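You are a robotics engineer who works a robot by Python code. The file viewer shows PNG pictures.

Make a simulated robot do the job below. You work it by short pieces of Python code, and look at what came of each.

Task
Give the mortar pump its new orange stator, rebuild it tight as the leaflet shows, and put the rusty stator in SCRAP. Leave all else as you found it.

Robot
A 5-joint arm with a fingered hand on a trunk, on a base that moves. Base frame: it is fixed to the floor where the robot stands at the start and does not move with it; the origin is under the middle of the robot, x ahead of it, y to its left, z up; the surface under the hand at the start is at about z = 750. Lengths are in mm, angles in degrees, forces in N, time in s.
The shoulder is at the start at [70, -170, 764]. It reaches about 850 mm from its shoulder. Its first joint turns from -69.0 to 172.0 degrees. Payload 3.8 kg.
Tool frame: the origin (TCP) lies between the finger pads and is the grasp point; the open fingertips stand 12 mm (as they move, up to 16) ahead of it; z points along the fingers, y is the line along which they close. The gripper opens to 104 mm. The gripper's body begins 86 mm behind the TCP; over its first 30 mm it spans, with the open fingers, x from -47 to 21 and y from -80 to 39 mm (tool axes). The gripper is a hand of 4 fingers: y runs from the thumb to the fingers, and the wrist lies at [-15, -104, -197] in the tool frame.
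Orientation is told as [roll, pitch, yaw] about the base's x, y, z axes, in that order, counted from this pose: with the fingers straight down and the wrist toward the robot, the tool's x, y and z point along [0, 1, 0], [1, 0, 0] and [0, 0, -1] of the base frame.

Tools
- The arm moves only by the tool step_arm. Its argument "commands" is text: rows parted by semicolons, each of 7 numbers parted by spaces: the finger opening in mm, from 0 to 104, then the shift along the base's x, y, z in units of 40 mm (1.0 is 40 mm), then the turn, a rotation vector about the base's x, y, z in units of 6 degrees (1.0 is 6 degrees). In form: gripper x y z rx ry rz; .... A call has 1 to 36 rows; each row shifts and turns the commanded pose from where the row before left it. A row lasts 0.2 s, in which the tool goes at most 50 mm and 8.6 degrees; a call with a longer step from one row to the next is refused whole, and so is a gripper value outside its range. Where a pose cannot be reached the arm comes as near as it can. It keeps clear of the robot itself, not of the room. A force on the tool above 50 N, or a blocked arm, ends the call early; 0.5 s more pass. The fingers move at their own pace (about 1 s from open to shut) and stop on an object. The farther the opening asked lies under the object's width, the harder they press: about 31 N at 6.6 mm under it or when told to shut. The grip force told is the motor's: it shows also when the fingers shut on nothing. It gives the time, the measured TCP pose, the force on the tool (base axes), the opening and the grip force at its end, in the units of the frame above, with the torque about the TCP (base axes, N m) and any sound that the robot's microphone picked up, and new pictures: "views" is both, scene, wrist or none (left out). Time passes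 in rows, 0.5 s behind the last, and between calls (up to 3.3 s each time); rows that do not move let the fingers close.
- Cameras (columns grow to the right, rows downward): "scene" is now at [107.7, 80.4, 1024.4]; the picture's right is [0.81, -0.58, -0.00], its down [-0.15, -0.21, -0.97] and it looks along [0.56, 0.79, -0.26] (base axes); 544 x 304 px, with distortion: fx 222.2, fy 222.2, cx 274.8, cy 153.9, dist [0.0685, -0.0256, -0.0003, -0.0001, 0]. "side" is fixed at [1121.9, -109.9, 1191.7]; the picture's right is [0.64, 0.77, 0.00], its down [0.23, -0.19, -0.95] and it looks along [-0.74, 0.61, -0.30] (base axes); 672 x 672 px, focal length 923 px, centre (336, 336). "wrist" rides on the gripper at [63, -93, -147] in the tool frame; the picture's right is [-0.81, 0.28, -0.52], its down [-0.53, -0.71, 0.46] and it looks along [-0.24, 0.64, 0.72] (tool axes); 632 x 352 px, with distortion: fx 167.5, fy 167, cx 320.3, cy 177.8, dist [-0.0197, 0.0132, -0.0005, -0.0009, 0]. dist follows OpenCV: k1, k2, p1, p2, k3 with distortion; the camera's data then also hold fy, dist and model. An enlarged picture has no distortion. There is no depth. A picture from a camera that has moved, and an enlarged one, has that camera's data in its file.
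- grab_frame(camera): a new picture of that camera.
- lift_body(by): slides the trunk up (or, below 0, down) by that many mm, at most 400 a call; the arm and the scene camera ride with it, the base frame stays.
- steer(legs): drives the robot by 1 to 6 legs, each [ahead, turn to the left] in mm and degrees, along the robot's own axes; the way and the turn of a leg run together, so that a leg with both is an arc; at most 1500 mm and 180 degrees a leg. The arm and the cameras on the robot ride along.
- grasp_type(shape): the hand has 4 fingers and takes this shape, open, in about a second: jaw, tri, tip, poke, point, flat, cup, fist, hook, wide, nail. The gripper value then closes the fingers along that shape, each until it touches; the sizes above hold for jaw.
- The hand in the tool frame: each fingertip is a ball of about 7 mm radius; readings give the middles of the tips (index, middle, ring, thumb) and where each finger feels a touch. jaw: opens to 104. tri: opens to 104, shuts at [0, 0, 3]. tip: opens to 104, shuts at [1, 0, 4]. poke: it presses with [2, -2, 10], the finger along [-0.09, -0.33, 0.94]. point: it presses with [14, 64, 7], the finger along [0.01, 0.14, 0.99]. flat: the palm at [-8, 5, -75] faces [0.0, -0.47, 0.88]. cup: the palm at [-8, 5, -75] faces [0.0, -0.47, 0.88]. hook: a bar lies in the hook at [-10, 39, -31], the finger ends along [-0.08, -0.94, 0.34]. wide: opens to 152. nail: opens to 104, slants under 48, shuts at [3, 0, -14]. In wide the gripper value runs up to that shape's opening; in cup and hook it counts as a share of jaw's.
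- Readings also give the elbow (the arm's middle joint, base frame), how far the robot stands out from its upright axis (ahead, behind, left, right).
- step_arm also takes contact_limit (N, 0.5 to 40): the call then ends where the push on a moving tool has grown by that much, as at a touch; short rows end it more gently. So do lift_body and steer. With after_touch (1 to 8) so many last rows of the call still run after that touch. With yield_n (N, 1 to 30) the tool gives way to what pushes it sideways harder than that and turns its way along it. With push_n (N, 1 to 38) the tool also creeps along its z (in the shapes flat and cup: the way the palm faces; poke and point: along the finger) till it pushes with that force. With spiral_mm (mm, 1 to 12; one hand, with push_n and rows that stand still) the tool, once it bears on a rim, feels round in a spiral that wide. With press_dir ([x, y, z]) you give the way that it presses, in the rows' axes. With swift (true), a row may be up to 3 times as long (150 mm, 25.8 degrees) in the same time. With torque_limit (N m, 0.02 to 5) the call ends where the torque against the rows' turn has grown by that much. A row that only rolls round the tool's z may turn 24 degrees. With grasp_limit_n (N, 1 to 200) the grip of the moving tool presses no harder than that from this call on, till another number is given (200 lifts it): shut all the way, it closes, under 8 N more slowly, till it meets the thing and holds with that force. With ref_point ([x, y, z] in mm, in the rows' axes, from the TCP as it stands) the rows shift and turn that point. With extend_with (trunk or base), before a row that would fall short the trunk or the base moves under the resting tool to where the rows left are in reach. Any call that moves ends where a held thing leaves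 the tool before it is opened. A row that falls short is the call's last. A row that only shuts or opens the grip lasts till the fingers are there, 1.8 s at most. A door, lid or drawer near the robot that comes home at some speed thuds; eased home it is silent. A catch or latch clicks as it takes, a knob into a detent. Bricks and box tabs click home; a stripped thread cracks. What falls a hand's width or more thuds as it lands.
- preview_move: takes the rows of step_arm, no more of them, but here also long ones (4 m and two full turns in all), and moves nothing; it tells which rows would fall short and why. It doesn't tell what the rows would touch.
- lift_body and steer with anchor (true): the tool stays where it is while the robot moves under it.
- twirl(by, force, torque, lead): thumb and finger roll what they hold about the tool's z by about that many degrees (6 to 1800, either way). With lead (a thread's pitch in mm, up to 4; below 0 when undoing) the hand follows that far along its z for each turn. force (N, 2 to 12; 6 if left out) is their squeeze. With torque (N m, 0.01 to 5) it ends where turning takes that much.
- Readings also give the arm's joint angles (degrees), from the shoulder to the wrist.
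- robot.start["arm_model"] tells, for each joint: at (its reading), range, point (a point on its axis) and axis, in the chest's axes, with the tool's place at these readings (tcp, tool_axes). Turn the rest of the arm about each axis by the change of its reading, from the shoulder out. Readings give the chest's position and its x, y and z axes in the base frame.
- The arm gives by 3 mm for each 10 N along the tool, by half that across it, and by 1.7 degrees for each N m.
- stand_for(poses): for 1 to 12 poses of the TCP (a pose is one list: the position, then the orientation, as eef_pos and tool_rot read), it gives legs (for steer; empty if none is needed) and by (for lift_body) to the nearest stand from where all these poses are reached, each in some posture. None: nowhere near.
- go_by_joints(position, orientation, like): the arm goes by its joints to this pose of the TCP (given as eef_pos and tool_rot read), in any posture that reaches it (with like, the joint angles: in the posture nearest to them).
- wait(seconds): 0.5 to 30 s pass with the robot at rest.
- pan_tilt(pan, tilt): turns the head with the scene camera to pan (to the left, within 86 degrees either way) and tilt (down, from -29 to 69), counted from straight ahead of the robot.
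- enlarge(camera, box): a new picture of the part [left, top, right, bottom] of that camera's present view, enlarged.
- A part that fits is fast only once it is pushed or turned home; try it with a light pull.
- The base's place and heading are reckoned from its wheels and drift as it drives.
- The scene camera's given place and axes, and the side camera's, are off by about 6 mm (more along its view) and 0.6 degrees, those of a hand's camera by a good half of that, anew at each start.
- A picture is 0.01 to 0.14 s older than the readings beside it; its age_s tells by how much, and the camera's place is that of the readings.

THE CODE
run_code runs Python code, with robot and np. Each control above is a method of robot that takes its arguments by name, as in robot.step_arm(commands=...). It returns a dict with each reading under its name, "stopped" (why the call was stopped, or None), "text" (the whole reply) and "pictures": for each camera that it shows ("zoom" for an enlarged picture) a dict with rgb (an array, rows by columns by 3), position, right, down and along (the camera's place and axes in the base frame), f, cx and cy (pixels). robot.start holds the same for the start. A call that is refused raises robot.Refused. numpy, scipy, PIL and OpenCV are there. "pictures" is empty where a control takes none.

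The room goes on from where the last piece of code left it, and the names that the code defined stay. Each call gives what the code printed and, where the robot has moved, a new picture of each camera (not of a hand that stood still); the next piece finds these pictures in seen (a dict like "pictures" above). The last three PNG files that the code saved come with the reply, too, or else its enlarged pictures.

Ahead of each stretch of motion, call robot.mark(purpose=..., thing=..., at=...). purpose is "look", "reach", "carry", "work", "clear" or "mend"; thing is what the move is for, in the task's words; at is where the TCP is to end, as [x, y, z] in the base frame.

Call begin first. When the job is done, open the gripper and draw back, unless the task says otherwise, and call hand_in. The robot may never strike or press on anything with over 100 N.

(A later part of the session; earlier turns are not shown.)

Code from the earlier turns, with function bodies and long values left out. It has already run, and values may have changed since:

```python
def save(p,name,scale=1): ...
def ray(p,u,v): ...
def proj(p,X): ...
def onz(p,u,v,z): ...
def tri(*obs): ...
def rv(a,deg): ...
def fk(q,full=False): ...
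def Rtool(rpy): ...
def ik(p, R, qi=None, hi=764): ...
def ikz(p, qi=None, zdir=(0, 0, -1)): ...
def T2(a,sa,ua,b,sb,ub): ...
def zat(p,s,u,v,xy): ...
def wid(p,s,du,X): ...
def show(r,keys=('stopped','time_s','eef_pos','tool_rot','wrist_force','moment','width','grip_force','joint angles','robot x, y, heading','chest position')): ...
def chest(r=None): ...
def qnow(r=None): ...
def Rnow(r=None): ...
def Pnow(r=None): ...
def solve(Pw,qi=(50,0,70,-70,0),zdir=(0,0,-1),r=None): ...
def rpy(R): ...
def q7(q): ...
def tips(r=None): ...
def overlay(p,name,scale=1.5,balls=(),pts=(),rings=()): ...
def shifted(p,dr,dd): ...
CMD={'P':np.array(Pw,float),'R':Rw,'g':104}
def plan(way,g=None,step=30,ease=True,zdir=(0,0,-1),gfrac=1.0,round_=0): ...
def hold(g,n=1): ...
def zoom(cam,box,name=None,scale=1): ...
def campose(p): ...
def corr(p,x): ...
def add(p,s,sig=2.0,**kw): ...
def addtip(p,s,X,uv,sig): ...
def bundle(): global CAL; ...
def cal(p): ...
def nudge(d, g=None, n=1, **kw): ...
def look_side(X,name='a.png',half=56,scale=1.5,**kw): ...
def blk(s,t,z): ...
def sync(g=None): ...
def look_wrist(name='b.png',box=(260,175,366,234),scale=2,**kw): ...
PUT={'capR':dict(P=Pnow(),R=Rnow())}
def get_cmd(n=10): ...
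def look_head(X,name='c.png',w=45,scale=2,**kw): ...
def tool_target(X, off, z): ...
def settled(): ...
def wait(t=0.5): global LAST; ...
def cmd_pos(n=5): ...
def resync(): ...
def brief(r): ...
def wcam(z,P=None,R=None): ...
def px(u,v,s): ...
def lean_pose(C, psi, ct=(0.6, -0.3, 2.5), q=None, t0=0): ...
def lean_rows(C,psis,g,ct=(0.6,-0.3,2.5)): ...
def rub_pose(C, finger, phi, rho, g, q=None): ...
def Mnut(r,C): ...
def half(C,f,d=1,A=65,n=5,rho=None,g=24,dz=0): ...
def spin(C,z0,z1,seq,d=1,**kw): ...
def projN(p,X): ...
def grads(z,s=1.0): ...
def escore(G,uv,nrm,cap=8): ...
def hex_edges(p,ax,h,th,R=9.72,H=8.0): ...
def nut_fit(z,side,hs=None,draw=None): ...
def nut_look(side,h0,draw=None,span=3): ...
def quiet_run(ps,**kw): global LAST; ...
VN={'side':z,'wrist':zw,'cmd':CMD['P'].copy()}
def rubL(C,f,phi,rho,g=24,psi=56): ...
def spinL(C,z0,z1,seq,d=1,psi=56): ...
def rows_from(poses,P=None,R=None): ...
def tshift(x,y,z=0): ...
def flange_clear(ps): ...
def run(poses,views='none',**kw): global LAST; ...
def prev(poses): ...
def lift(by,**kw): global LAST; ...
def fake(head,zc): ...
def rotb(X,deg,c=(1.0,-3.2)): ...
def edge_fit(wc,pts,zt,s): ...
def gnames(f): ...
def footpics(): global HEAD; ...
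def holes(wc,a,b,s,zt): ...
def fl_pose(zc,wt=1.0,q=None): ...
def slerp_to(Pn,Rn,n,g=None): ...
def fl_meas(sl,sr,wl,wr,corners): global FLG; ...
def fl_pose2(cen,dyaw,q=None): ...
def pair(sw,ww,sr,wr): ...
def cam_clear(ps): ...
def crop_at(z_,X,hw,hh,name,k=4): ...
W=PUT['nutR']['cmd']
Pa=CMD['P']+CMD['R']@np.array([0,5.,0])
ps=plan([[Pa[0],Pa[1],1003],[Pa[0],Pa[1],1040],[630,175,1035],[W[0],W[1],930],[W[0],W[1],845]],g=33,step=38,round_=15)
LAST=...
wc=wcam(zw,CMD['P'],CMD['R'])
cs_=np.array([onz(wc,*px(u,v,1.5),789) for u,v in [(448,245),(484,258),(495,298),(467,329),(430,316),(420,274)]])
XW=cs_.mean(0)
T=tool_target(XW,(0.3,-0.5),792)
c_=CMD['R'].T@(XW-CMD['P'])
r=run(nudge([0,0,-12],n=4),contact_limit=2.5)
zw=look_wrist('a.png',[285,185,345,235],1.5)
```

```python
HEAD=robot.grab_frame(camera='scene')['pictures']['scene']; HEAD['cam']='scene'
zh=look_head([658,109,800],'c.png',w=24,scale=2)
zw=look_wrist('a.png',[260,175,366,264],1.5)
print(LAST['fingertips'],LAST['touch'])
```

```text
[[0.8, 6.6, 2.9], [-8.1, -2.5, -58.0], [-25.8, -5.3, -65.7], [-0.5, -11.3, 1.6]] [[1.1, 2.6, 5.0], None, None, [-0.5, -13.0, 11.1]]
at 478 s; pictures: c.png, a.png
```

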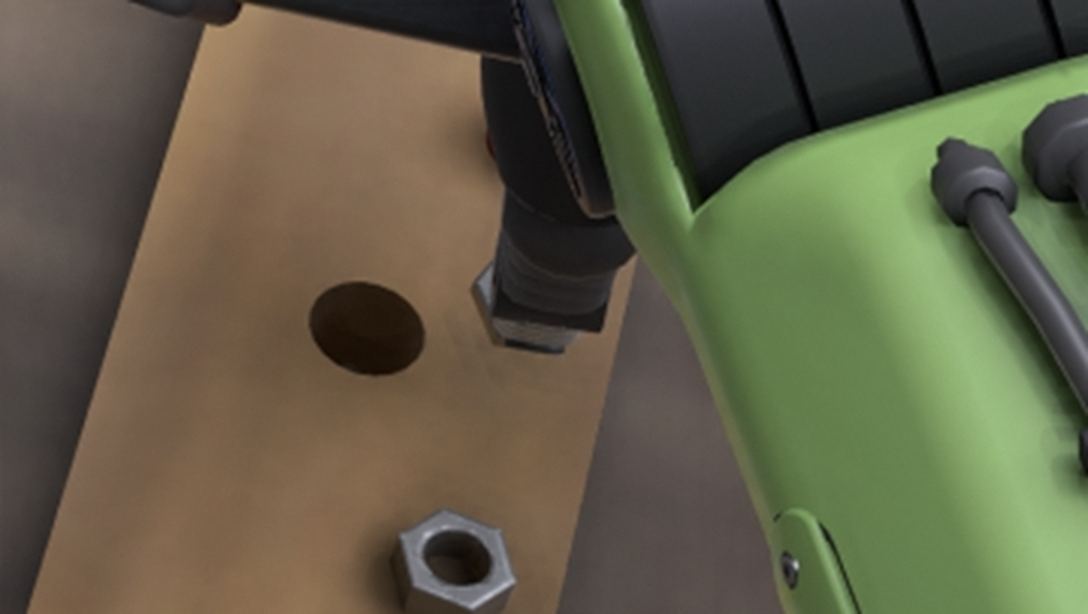

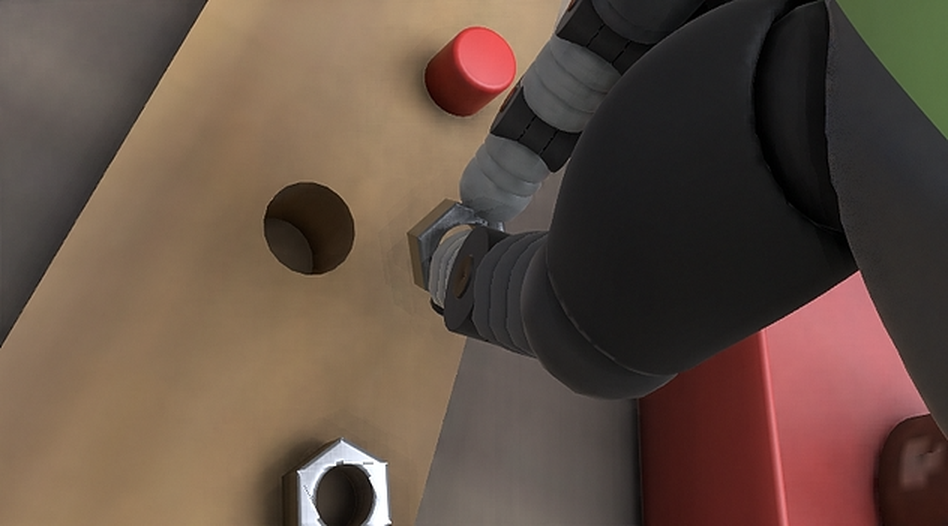

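```python
robot.mark(purpose='mend',thing='nut',at=[622,146,797])
ps=plan([[648,113,807],[630,130,806],[622,145,806]],step=14,round_=8)
run(ps)
r=run(nudge([0,0,-13],n=6),contact_limit=1.5)
zw=look_wrist('a.png',[260,175,366,264],1.5)
zs=look_side(CMD['P'],'b.png',half=56,scale=1.2)
```

```text
t 479.5 stop:  | P [621.6, 144.3, 805.7] cmd [622. 145. 806.] rot [-0.1, 0.0, 16.3] F [-0.4, 0.8, 0.4] M [0.0, -0.04, -0.01] w 9.0 gf 5.6 tips [0.8, 6.6, 2.9] [-0.5, -11.3, 1.6] {'touch': [[1.0, 2.2, 5.2], None, None, [-0.7, -12.9, 10.9]]}
t 481.1 stop: stopped in row 6: the force on the tool changed by as much as was asked; the commanded pos | P [620.9, 146.0, 796.9] cmd [622.  145.1 797.7] rot [0.0, 0.1, 16.4] F [0.3, -0.2, 0.0] M [-0.01, 0.0, -0.03] w 8.8 gf 6.2 tips [0.8, 6.6, 2.9] [-0.5, -11.3, 1.6] {'touch': [[0.9, 2.9, 4.8], None, None, [-0.5, -12.4, 9.4]]}
at 481 s; pictures: scene, wrist, side, a.png, b.png
```

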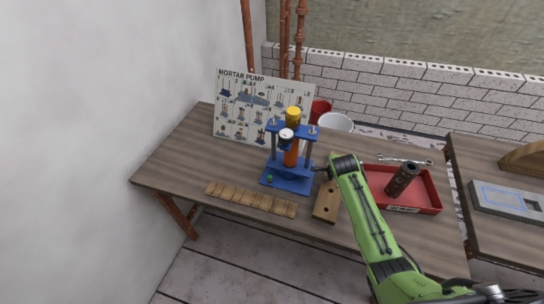

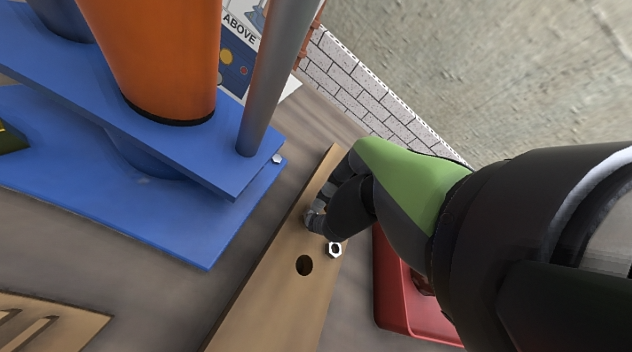

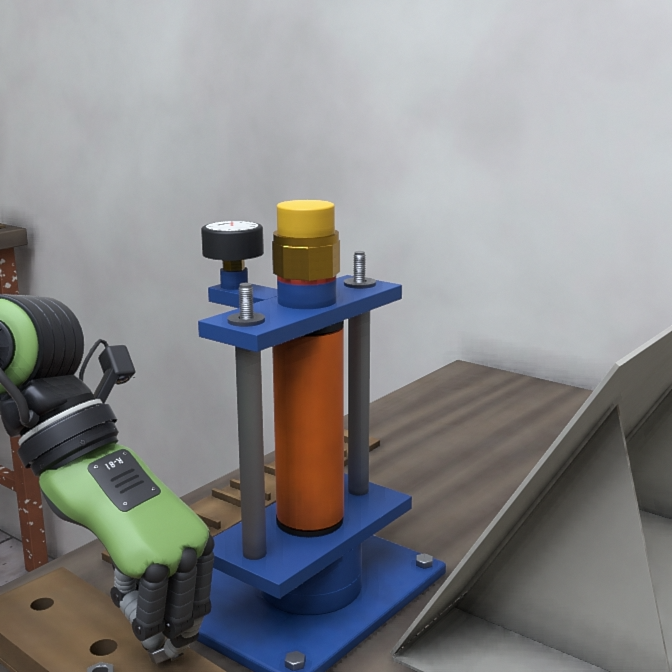

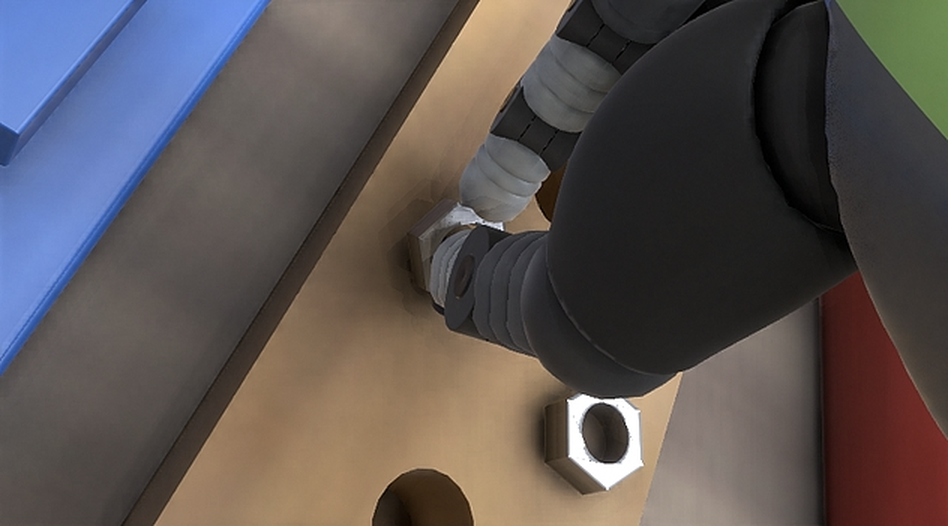

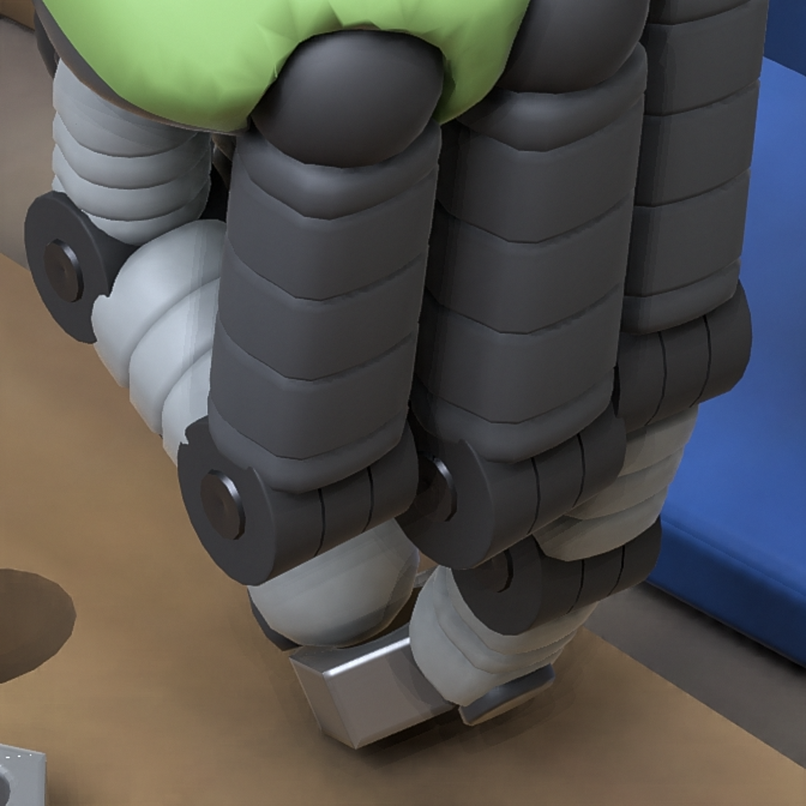

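```python
run(hold(28,1))
run(nudge([0,0,24],g=28,n=2))
r=robot.grasp_type(shape='nail'); LAST=r; CMD['g']=104; brief(r)
zw=look_wrist('a.png',[260,175,366,264],1.5)
zs=look_side([622,145,790],'b.png',half=56,scale=1.2)
```

```text
t 482.1 stop:  | P [621.1, 145.8, 796.6] cmd [622.  145.1 797.7] rot [0.0, 0.1, 16.4] F [-0.4, 0.4, 0.1] M [-0.02, -0.01, -0.02] w 27.5 gf 0.0 tips [0.1, 21.8, 4.2] [-0.4, -22.4, 2.9] {'mean force': [0.1, 0.1, 0.27]}
t 483.0 stop:  | P [620.9, 143.6, 820.6] cmd [622.  145.1 821.7] rot [-0.1, 0.0, 15.5] F [0.6, 0.0, 0.7] M [0.02, 0.02, 0.0] w 27.2 gf 0.0 tips [0.1, 21.8, 4.2] [1.0, -21.8, 2.5] {}
t 483.9 stop:  | P [621.2, 143.7, 820.3] cmd [622.  145.1 821.7] rot [-0.1, 0.0, 15.6] F [0.1, 1.0, -0.3] M [-0.01, 0.0, 0.02] w 91.9 gf 0.1 tips [-0.3, 56.9, 2.2] [0.0, -59.2, 1.3] {}
at 485 s; pictures: scene, wrist, side, a.png, b.png
```

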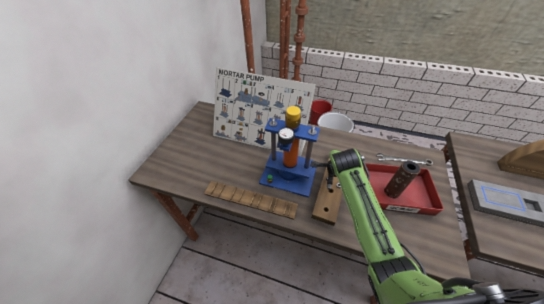

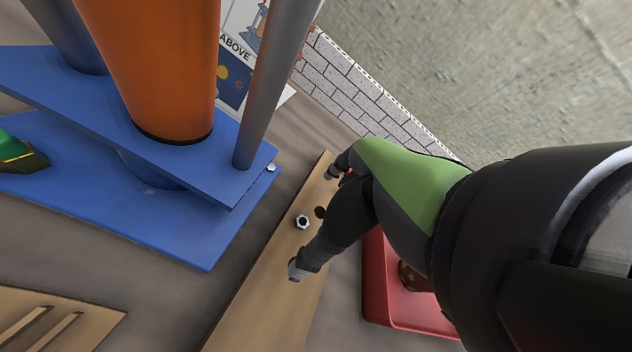

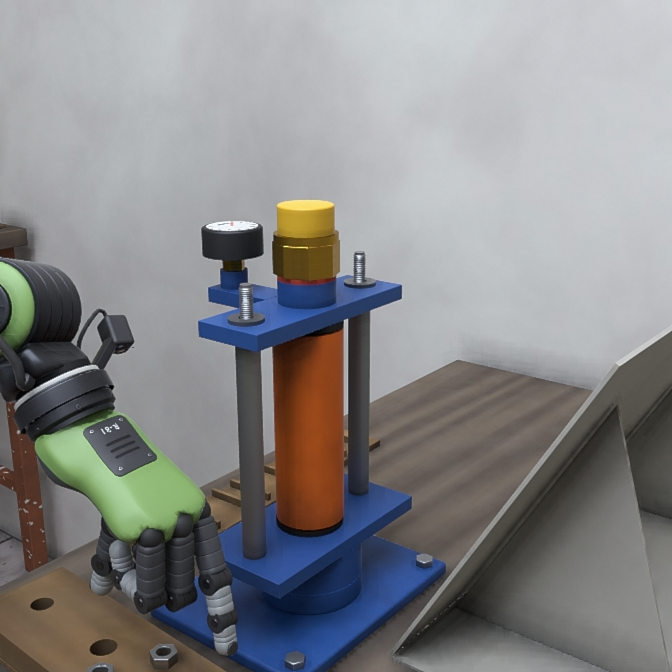

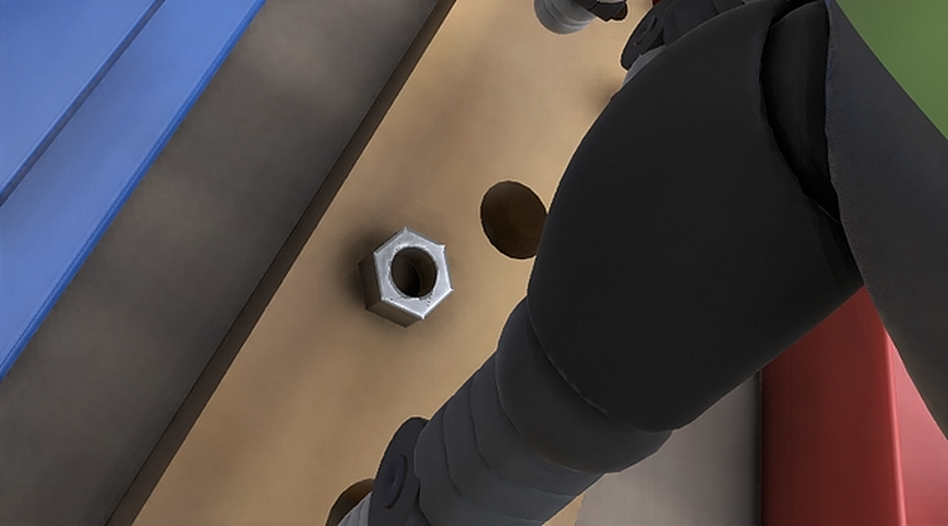

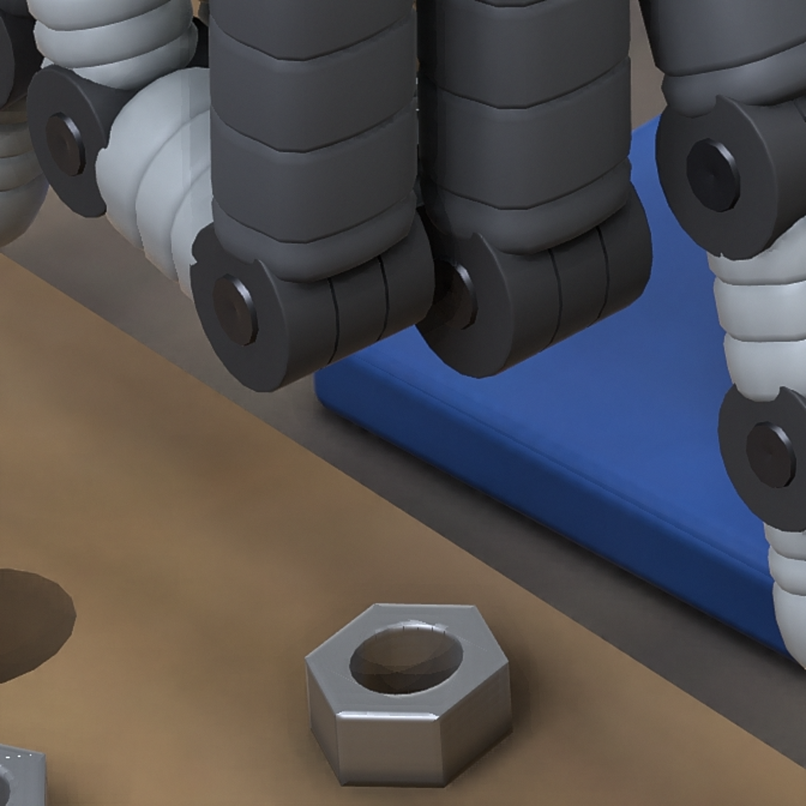

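```python
wc=wcam(zw,CMD['P'],CMD['R'])
cs_=np.array([onz(wc,*px(u,v,1.5),789) for u,v in [(405,226),(444,245),(452,289),(423,319),(383,300),(374,255)]]); XW=cs_.mean(0)
print(XW,np.degrees(np.arctan2(cs_[:,1]-XW[1],cs_[:,0]-XW[0]))%60,np.linalg.norm(cs_-XW,axis=1))
T=tool_target(XW,(3.0,-0.6),773.5); print(T,rpy(solve(T,qnow())[1]))
robot.mark(purpose='reach',thing='nut',at=[float(v) for v in T])
run(plan([[T[0],T[1],806]],g=28,step=3.5))
if LAST['width']>31: run(hold(28,1))
run(plan([[T[0],T[1],787]],g=28,step=12))
zw=look_wrist('a.png',[285,185,345,235],1.5)
c_=CMD['R'].T@(XW-CMD['P']); print(c_)
overlay(wcam(zw),'a.png',1.5,rings=[(c_,8.5),(c_,5.5)])
```

```text
[621.1 144.4 789. ] [49.2 49.3 49.6 49.  49.8 51.1] [9.8 9.7 9.3 9.7 9.4 9.4]
[622.6 141.7 773.5] [-0. -0. 17.]
t 486.6 stop:  | P [623.4, 141.6, 807.2] cmd [622.6 141.7 806. ] rot [-0.1, 0.0, 15.6] F [-0.6, 0.3, 0.6] M [-0.02, -0.02, 0.0] w 31.5 gf 1.5 tips [1.3, 21.4, -13.9] [0.9, -24.9, -13.9] {}
t 487.1 stop:  | P [623.5, 141.5, 807.3] cmd [622.6 141.7 806. ] rot [-0.1, 0.0, 15.6] F [-0.6, 0.8, 0.2] M [0.01, 0.0, -0.03] w 29.2 gf 0.0 tips [1.3, 21.4, -13.9] [1.9, -23.2, -15.3] {'mean force': [0.08, 0.04, 0.04]}
t 488.0 stop:  | P [623.8, 142.4, 786.0] cmd [622.6 141.7 787. ] rot [-0.2, 0.0, 16.6] F [-0.4, 0.0, -0.8] M [-0.02, -0.02, -0.03] w 29.2 gf 0.2 tips [1.9, 22.7, -14.3] [1.9, -23.2, -15.3] {}
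[ 3.  -0.7 -2. ]
at 488 s; pictures: scene, wrist, side, a.png
```

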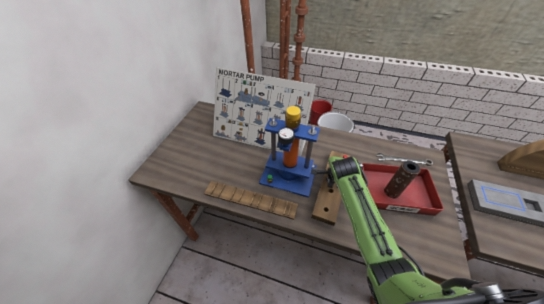

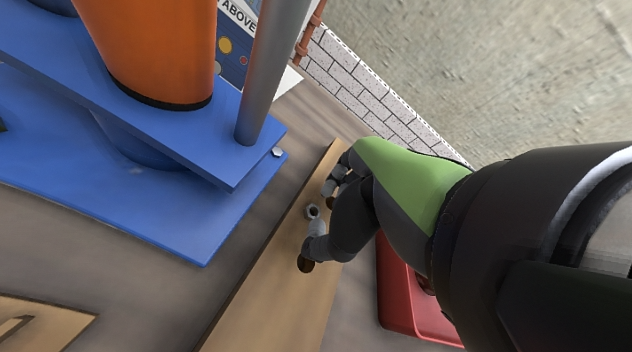

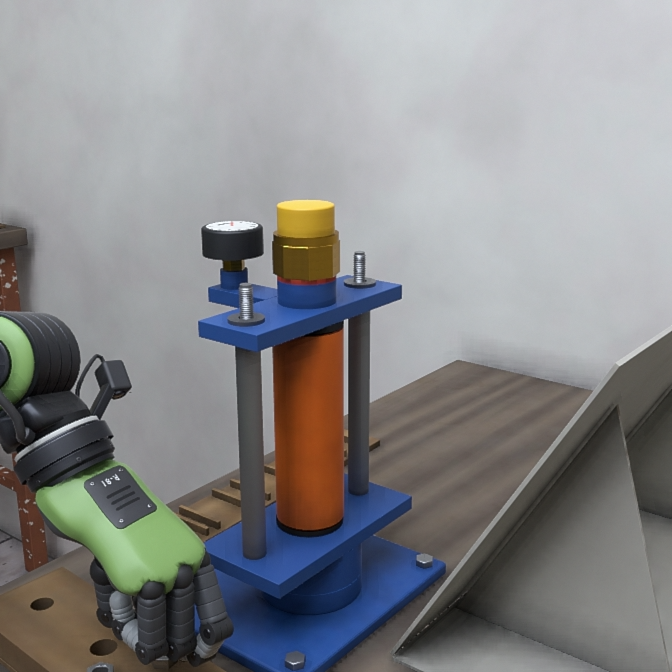

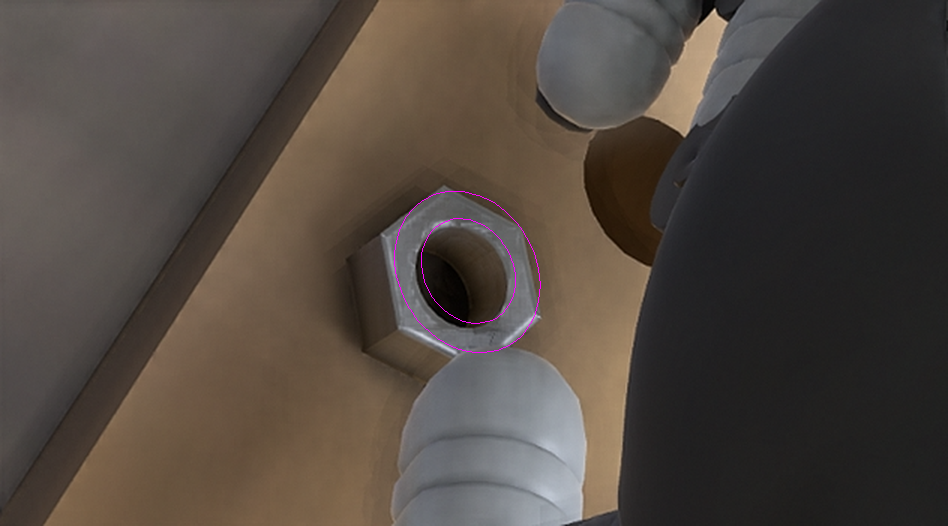

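```python
d_=CMD['R']@np.array([0.4,-0.6,0])
r=run(nudge([d_[0],d_[1],-18],n=6),contact_limit=2.5)
if r['stopped'] and CMD['P'][2]<776:
    run(hold(0),grasp_limit_n=5,push_n=3)
    print(LAST['fingertips'],LAST.get('touch'))
    run(nudge([0,0,10],n=2))
    print(LAST['fingertips'],LAST.get('touch'))
zw=look_wrist('a.png',[285,185,345,235],1.5)
zs=look_side([622,145,790],'b.png',half=56,scale=1.2)
```

```text
t 489.9 stop: stopped in row 6: the force on the tool changed by as much as was asked; the commanded pos | P [622.6, 142.0, 772.9] cmd [622.1 141.6 773.1] rot [-0.1, -0.1, 17.2] F [-0.2, -0.1, 1.6] M [-0.04, 0.02, 0.01] w 29.3 gf 0.0 tips [2.0, 21.5, -14.6] [1.9, -23.2, -15.3] {'touch': [[6.6, 17.7, -6.7], None, None, None]}
t 491.9 stop:  | P [622.8, 142.0, 772.4] cmd [622.5 141.6 770.9] rot [0.0, -0.2, 17.2] F [0.0, -0.8, 3.6] M [0.01, -0.02, -0.01] w 13.1 gf 4.8 tips [3.0, 12.6, -14.6] [3.0, -14.7, -14.6] {'touch': [[3.1, 9.3, -9.3], None, None, [2.8, -9.9, -14.2]]}
[[3.0, 12.6, -14.6], [-7.6, -3.7, -54.5], [-25.2, -7.0, -62.7], [3.0, -14.7, -14.6]] [[3.1, 9.3, -9.3], None, None, [2.8, -9.9, -14.2]]
t 492.7 stop:  | P [622.4, 141.9, 781.0] cmd [622.5 141.6 780.9] rot [-0.2, -0.1, 17.1] F [0.3, 0.3, -0.7] M [-0.01, 0.0, -0.02] w 12.4 gf 5.1 tips [3.0, 12.6, -14.6] [3.0, -14.7, -14.6] {'touch': [[2.3, 8.7, -12.6], None, None, [3.0, -8.7, -14.8]]}
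[[3.0, 12.6, -14.6], [-7.8, -2.7, -56.9], [-25.4, -4.5, -64.3], [3.0, -14.7, -14.6]] [[2.3, 8.7, -12.6], None, None, [3.0, -8.7, -14.8]]
at 493 s; pictures: scene, wrist, side, a.png, b.png
```

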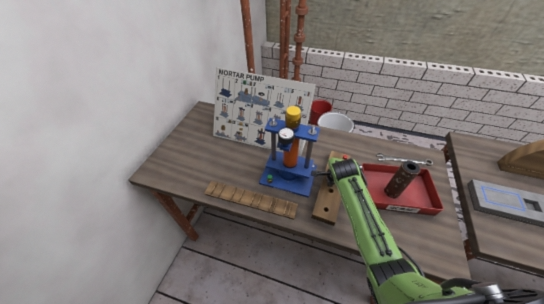

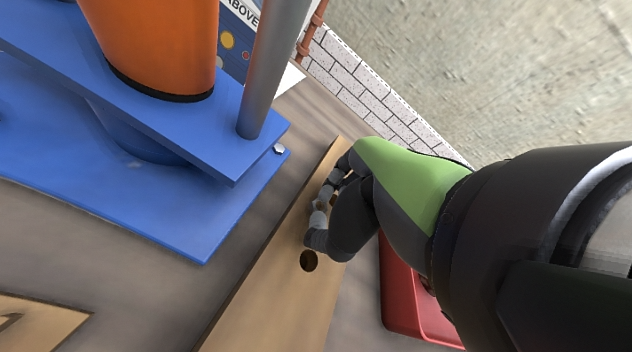

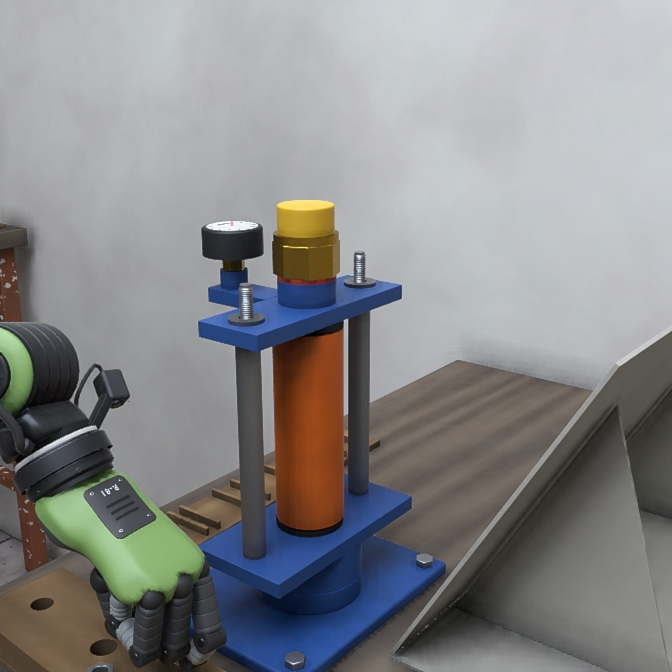

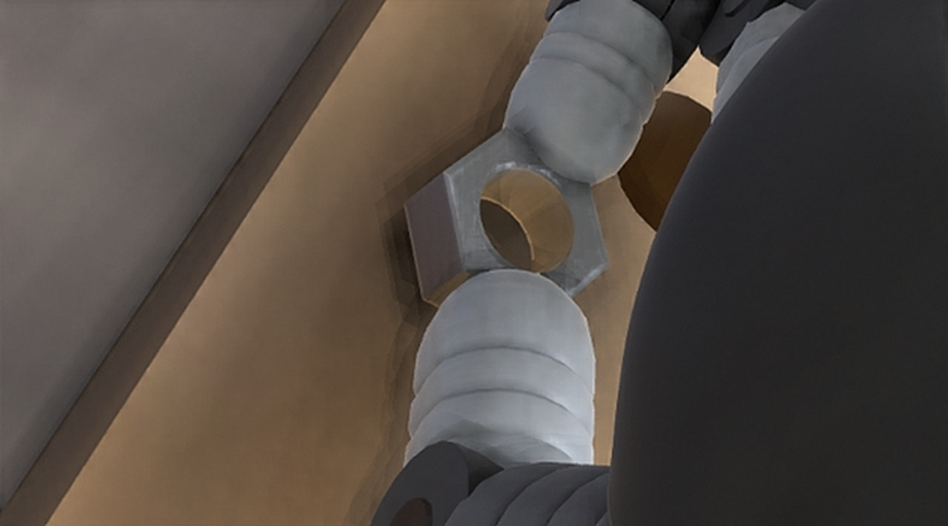

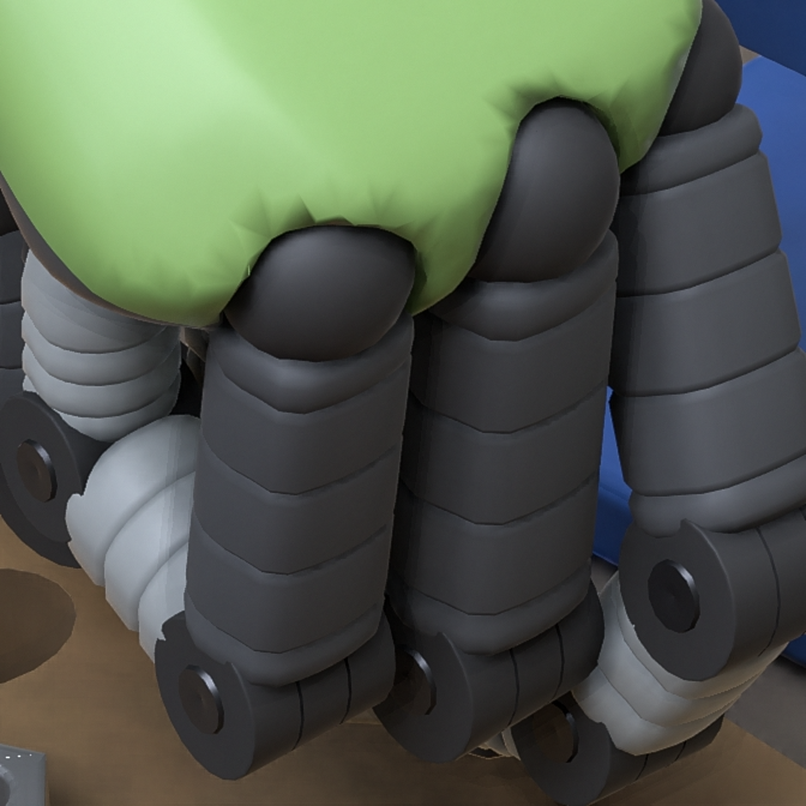

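```python
T=tool_target([601.1,235.0],(3.0,-0.8),1028); print(T)
robot.mark(purpose='carry',thing='nut',at=[float(T[0]),float(T[1]),1006])
run(nudge([0,0,16],n=3))
print(LAST['fingertips'],LAST.get('touch'))
zw=look_wrist('a.png',[285,185,345,235],1.5)
```

```text
[ 603.2  232.7 1028. ]
t 493.5 stop:  | P [621.6, 141.2, 796.8] cmd [622.5 141.6 796.9] rot [-0.2, -0.1, 16.0] F [-0.3, -0.6, 0.6] M [0.0, -0.03, -0.02] w 12.4 gf 5.1 tips [3.0, 12.6, -14.6] [3.0, -14.7, -14.6] {'touch': [[1.3, 7.9, -12.1], None, None, [3.4, -9.8, -13.6]]}
[[3.0, 12.6, -14.6], [-7.8, -2.7, -56.9], [-25.4, -4.5, -64.3], [3.0, -14.7, -14.6]] [[1.3, 7.9, -12.1], None, None, [3.4, -9.8, -13.6]]
at 494 s; pictures: scene, wrist, side, a.png
```

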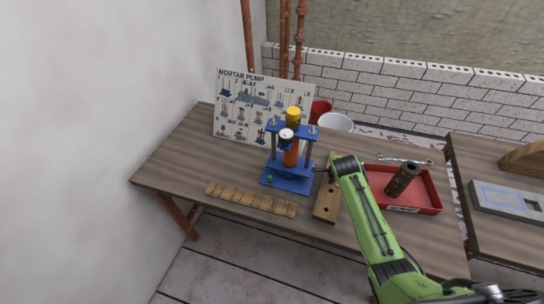

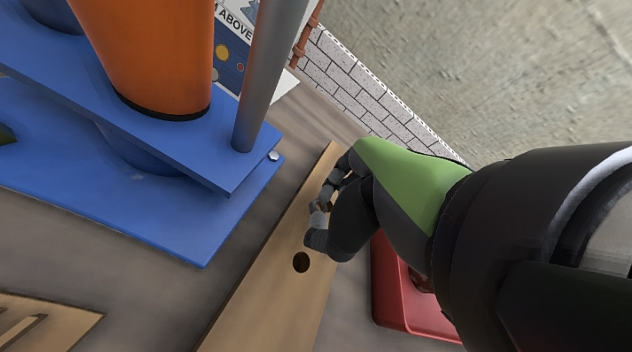

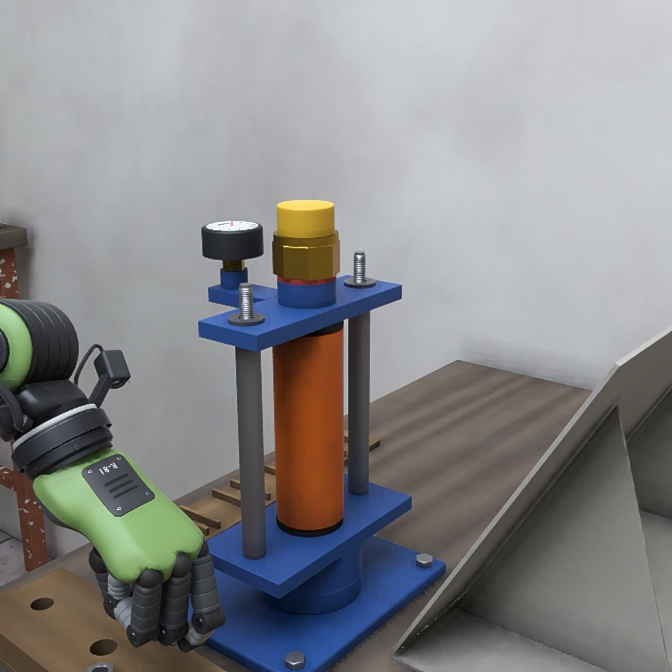

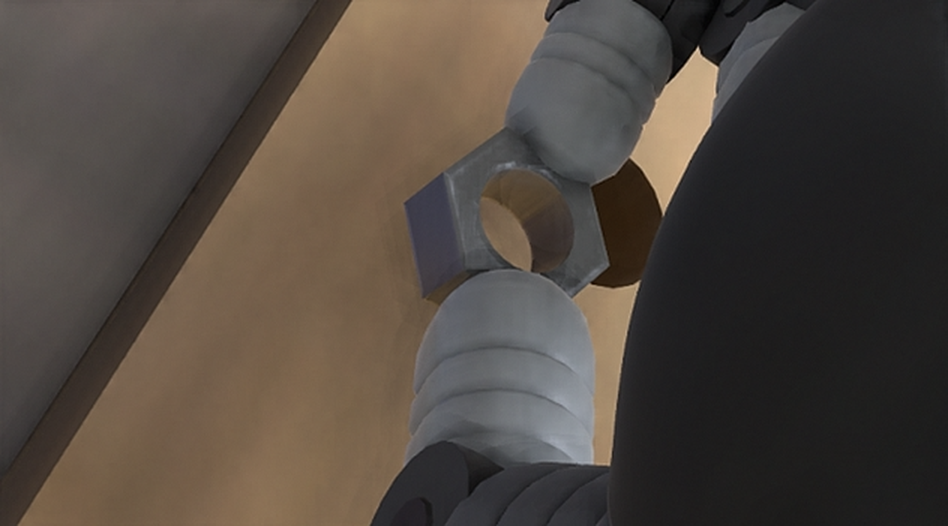

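```python
ps=plan([[621,142,930],[617,170,1032],[T[0]+1,T[1]-4,1040],T],step=34,round_=30)
if prev(ps):
    run(ps)
    zw=look_wrist('a.png',[285,185,345,235],1.5)
    zs=look_side([600,235,1030],'b.png',half=56,scale=1.2)
```

```text
every row is in reach
t 496.5 stop:  | P [604.0, 232.2, 1026.5] cmd [ 603.2  232.7 1028. ] rot [-0.2, 0.2, 25.9] F [0.6, 0.5, -0.2] M [0.0, -0.01, 0.01] w 12.4 gf 5.1 tips [3.0, 12.6, -14.6] [3.0, -14.7, -14.6] {'touch': [[3.4, 8.1, -11.4], None, None, [2.9, -9.3, -14.1]]}
at 497 s; pictures: scene, wrist, side, a.png, b.png
```

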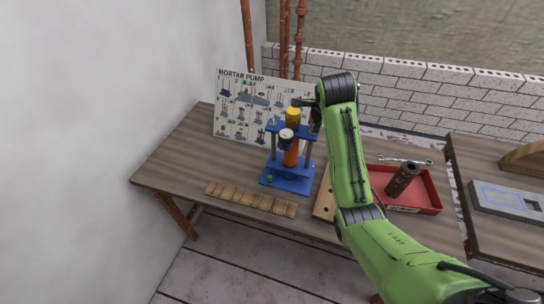

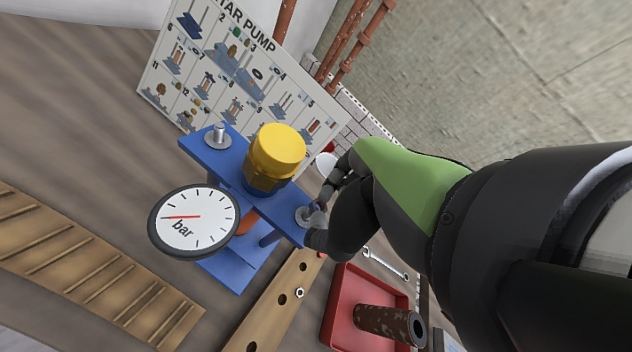

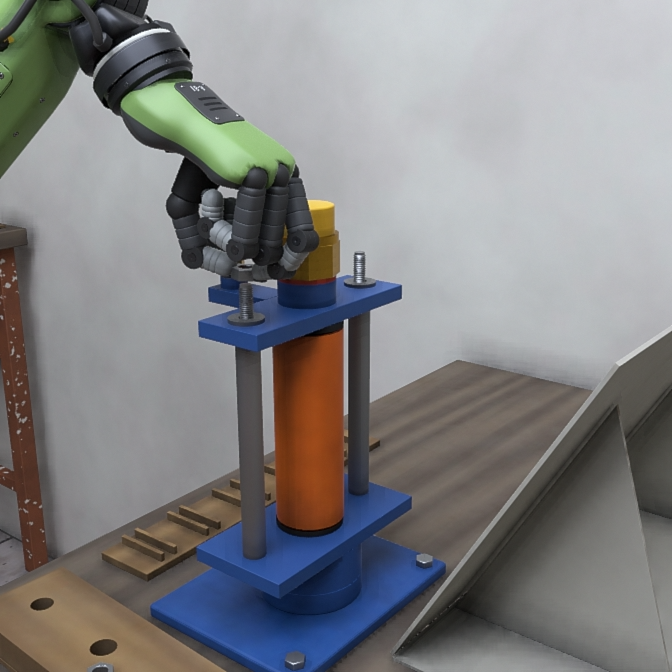

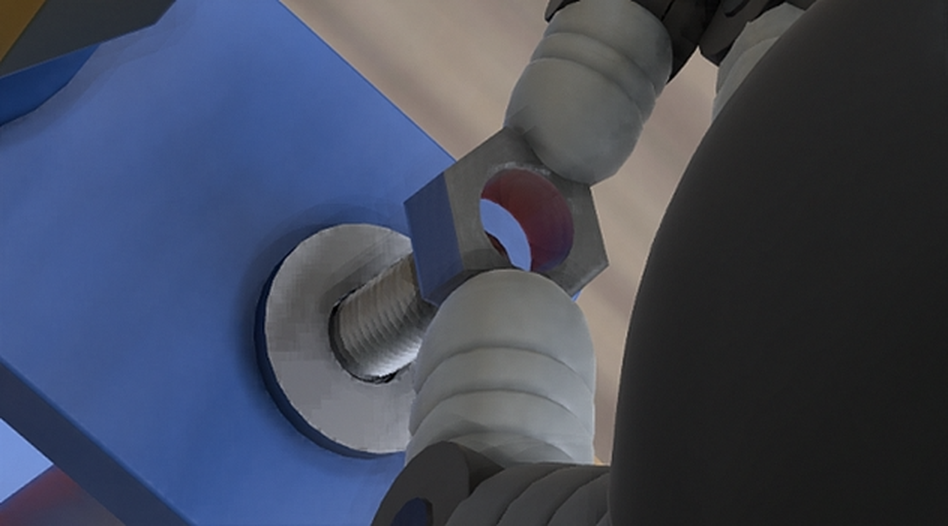

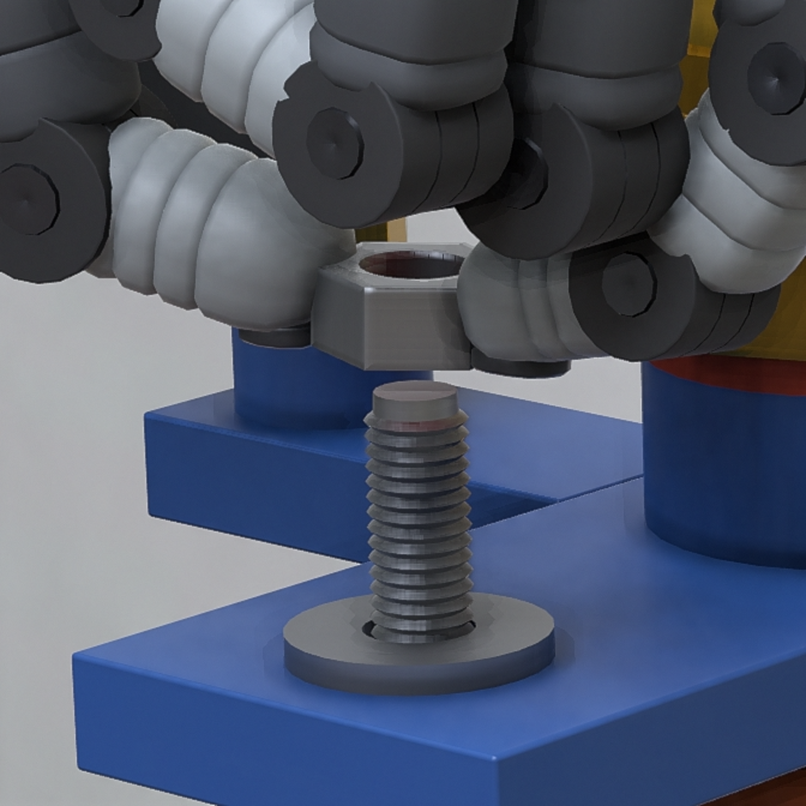

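```python
cs,cw=cal(zs),wcam(zw,CMD['P'],CMD['R'])
A,e1=tri((cs,*px(414,265,1.2)),(cw,*px(527,221,1.5))); print('nut top',A,e1)
Wc,e2=tri((cs,*px(419,628,1.2)),(cw,*px(376,335,1.5))); print('washer top centre',Wc,e2)
print(edge_fit(cw,[(265,310),(290,250),(350,223),(405,235),(300,410),(350,448),(395,453)],Wc[2],1.5))
B=onz(cs,*px(415,392,1.2),1031.2); print('rod top',B)
overlay(cw,'a.png',1.5,rings=[((601.1,235.0,1031.2),4),((601.1,235.0,1007.8),4.8),((Wc[0],Wc[1],Wc[2]),13),(A,5.3),(A-[0,0,8],5.3)])
```

```text
nut top [ 600.6  236.1 1043.5] [0.0, 0.0]
washer top centre [ 601.3  234.7 1008.4] [0.1, 0.1]
(array([601. , 234.9]), np.float64(12.956761656172034))
rod top [ 600.3  235.9 1031.2]
at 497 s; pictures: a.png
```

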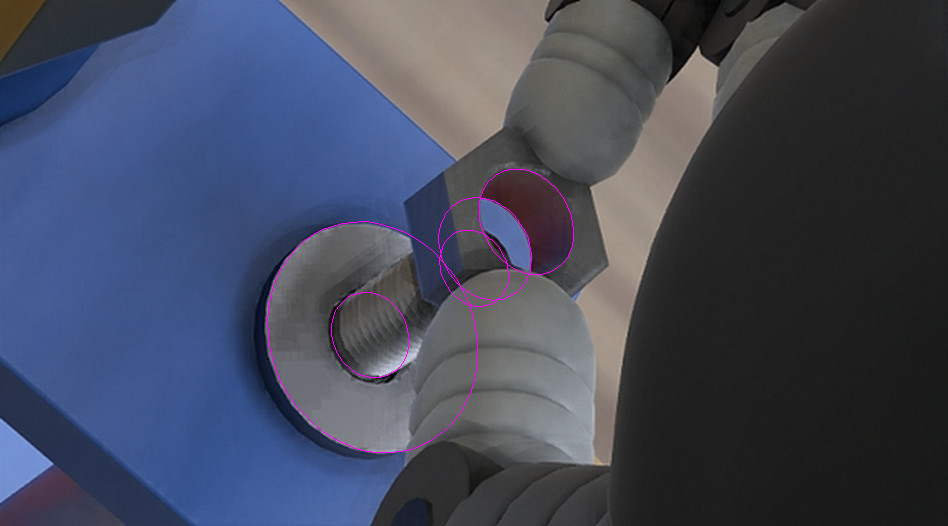

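```python
robot.mark(purpose='work',thing='nut',at=[603.8,231.7,1006])
ps=nudge([0.6,-1.0,-1.5],n=2); Pa=ps[-1][0]
for zz in np.arange(1024.5,1002,-2.5): 
    Pn=np.array([Pa[0],Pa[1],zz]); ps.append((Pn,solve(Pn,qnow())[1],0))
r=run(ps,contact_limit=2)
zw=look_wrist('a.png',[285,185,345,235],1.5)
zs=look_side([600,235,1020],'b.png',half=56,scale=1.2)
```

```text
t 499.5 stop: stopped in row 11: the force on the tool changed by as much as was asked; the commanded po | P [603.5, 229.9, 1006.0] cmd [ 603.7  231.6 1005.8] rot [-0.1, 0.1, 25.9] F [0.6, -2.7, 0.2] M [0.05, -0.01, 0.0] w 12.5 gf 4.7 tips [3.0, 12.6, -14.6] [1.9, -14.7, -15.2] {'touch': [[-0.1, 8.1, -9.4], None, None, [2.9, -9.5, -15.2]]}
at 499 s; pictures: scene, wrist, side, a.png, b.png
```

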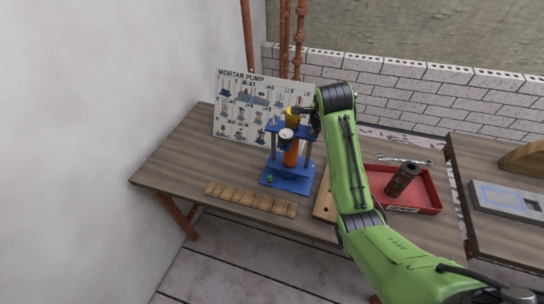

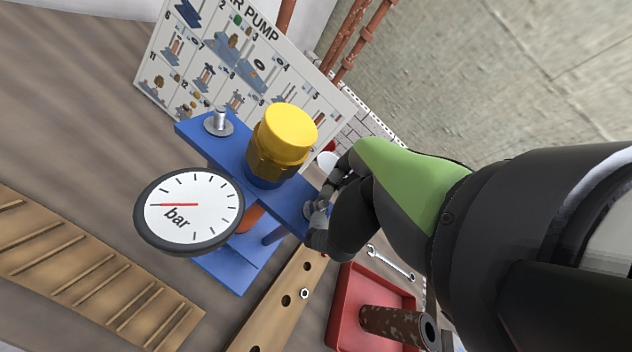

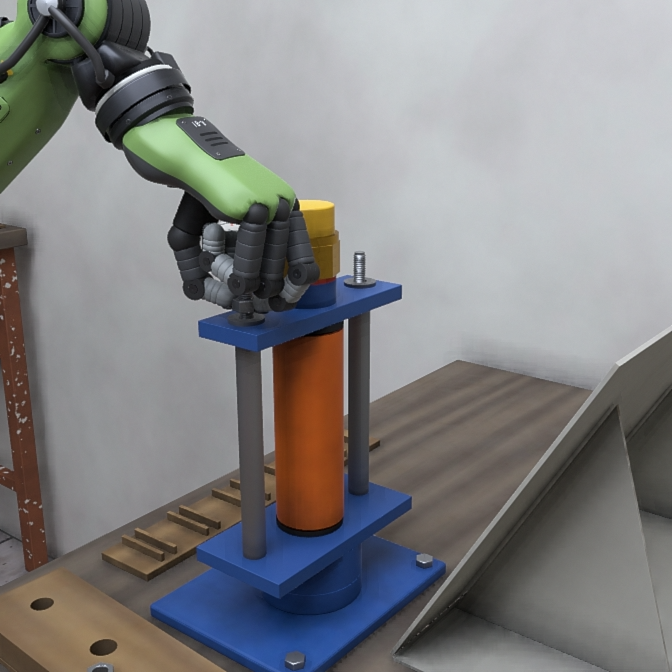

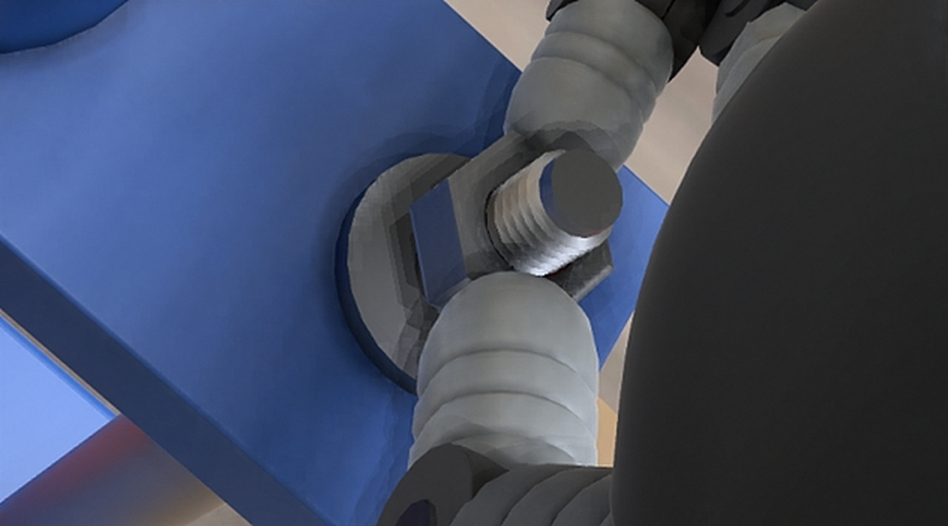

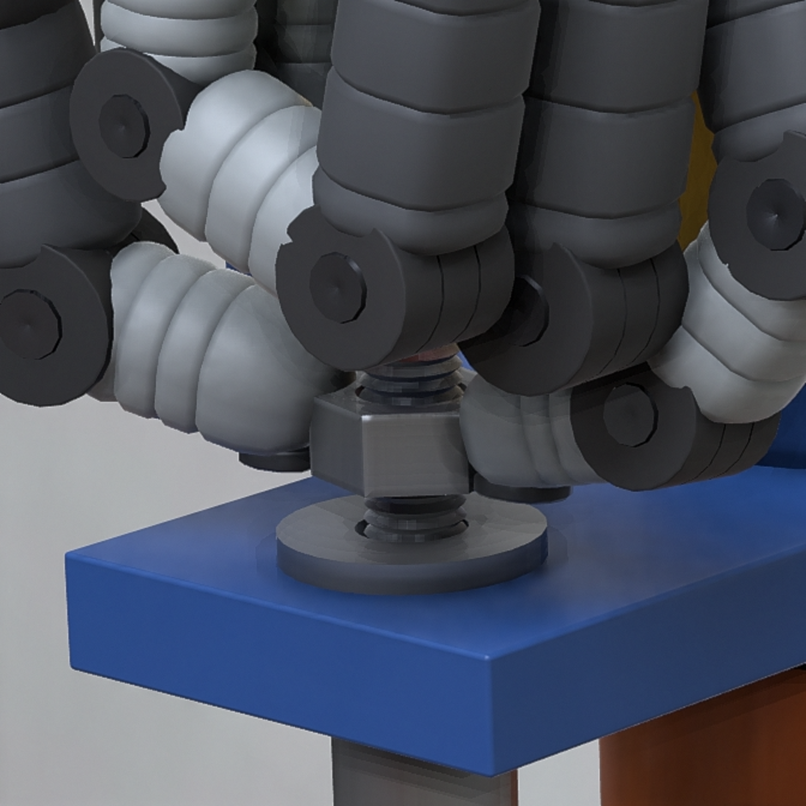

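```python
print(nut_look('R',6,span=1.5))
robot.mark(purpose='clear',thing='nut',at=[604,231,1040])
run(nudge([0.2,-0.8,0],g=28,n=1)); 
if LAST['width']<25: run(hold(28,1))
print(nut_look('R',6,'c.png',span=1.5))
W=PUT['nutL']['cmd']
ps=plan([[CMD['P'][0],CMD['P'][1],1040],[612,175,1030],[W[0]+1,W[1]-2,930],[W[0]+1,W[1]-2,800]],g=28,step=38,round_=25)
if prev(ps):
    robot.mark(purpose='reach',thing='nut',at=[float(W[0]),float(W[1]),773.5])
    run(ps)
    zw=look_wrist('a.png',[285,185,345,235],1.5)
    print(nut_look('R',6,'b.png',span=1.5))
```

```text
(np.float64(6.1), np.float64(58.0), np.float64(2.27))
t 500.1 stop:  | P [603.3, 229.9, 1006.0] cmd [ 603.9  230.8 1005.8] rot [-0.2, 0.1, 25.9] F [0.3, -1.1, 0.5] M [0.04, 0.03, -0.01] w 15.7 gf 0.0 tips [3.5, 15.1, -13.0] [2.5, -17.0, -14.9] {}
t 500.8 stop:  | P [603.7, 229.8, 1005.8] cmd [ 603.9  230.8 1005.8] rot [-0.2, 0.1, 25.9] F [0.9, 0.2, 0.9] M [-0.02, 0.0, 0.01] w 27.0 gf 0.1 tips [1.8, 21.0, -13.1] [1.6, -22.0, -15.6] {'mean force': [-0.22, 0.17, -0.02]}
(np.float64(6.1), np.float64(58.0), np.float64(2.79))
every row is in reach
t 503.7 stop:  | P [611.7, 99.2, 800.3] cmd [611.8  99.  800. ] rot [-0.1, 0.2, 10.2] F [-0.2, 0.1, 0.1] M [0.02, 0.0, -0.02] w 27.0 gf 0.0 tips [1.8, 21.0, -13.1] [1.6, -22.0, -15.6] {}
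(np.float64(6.1), np.float64(58.5), np.float64(2.83))
at 504 s; pictures: scene, wrist, side, c.png, a.png, b.png
```

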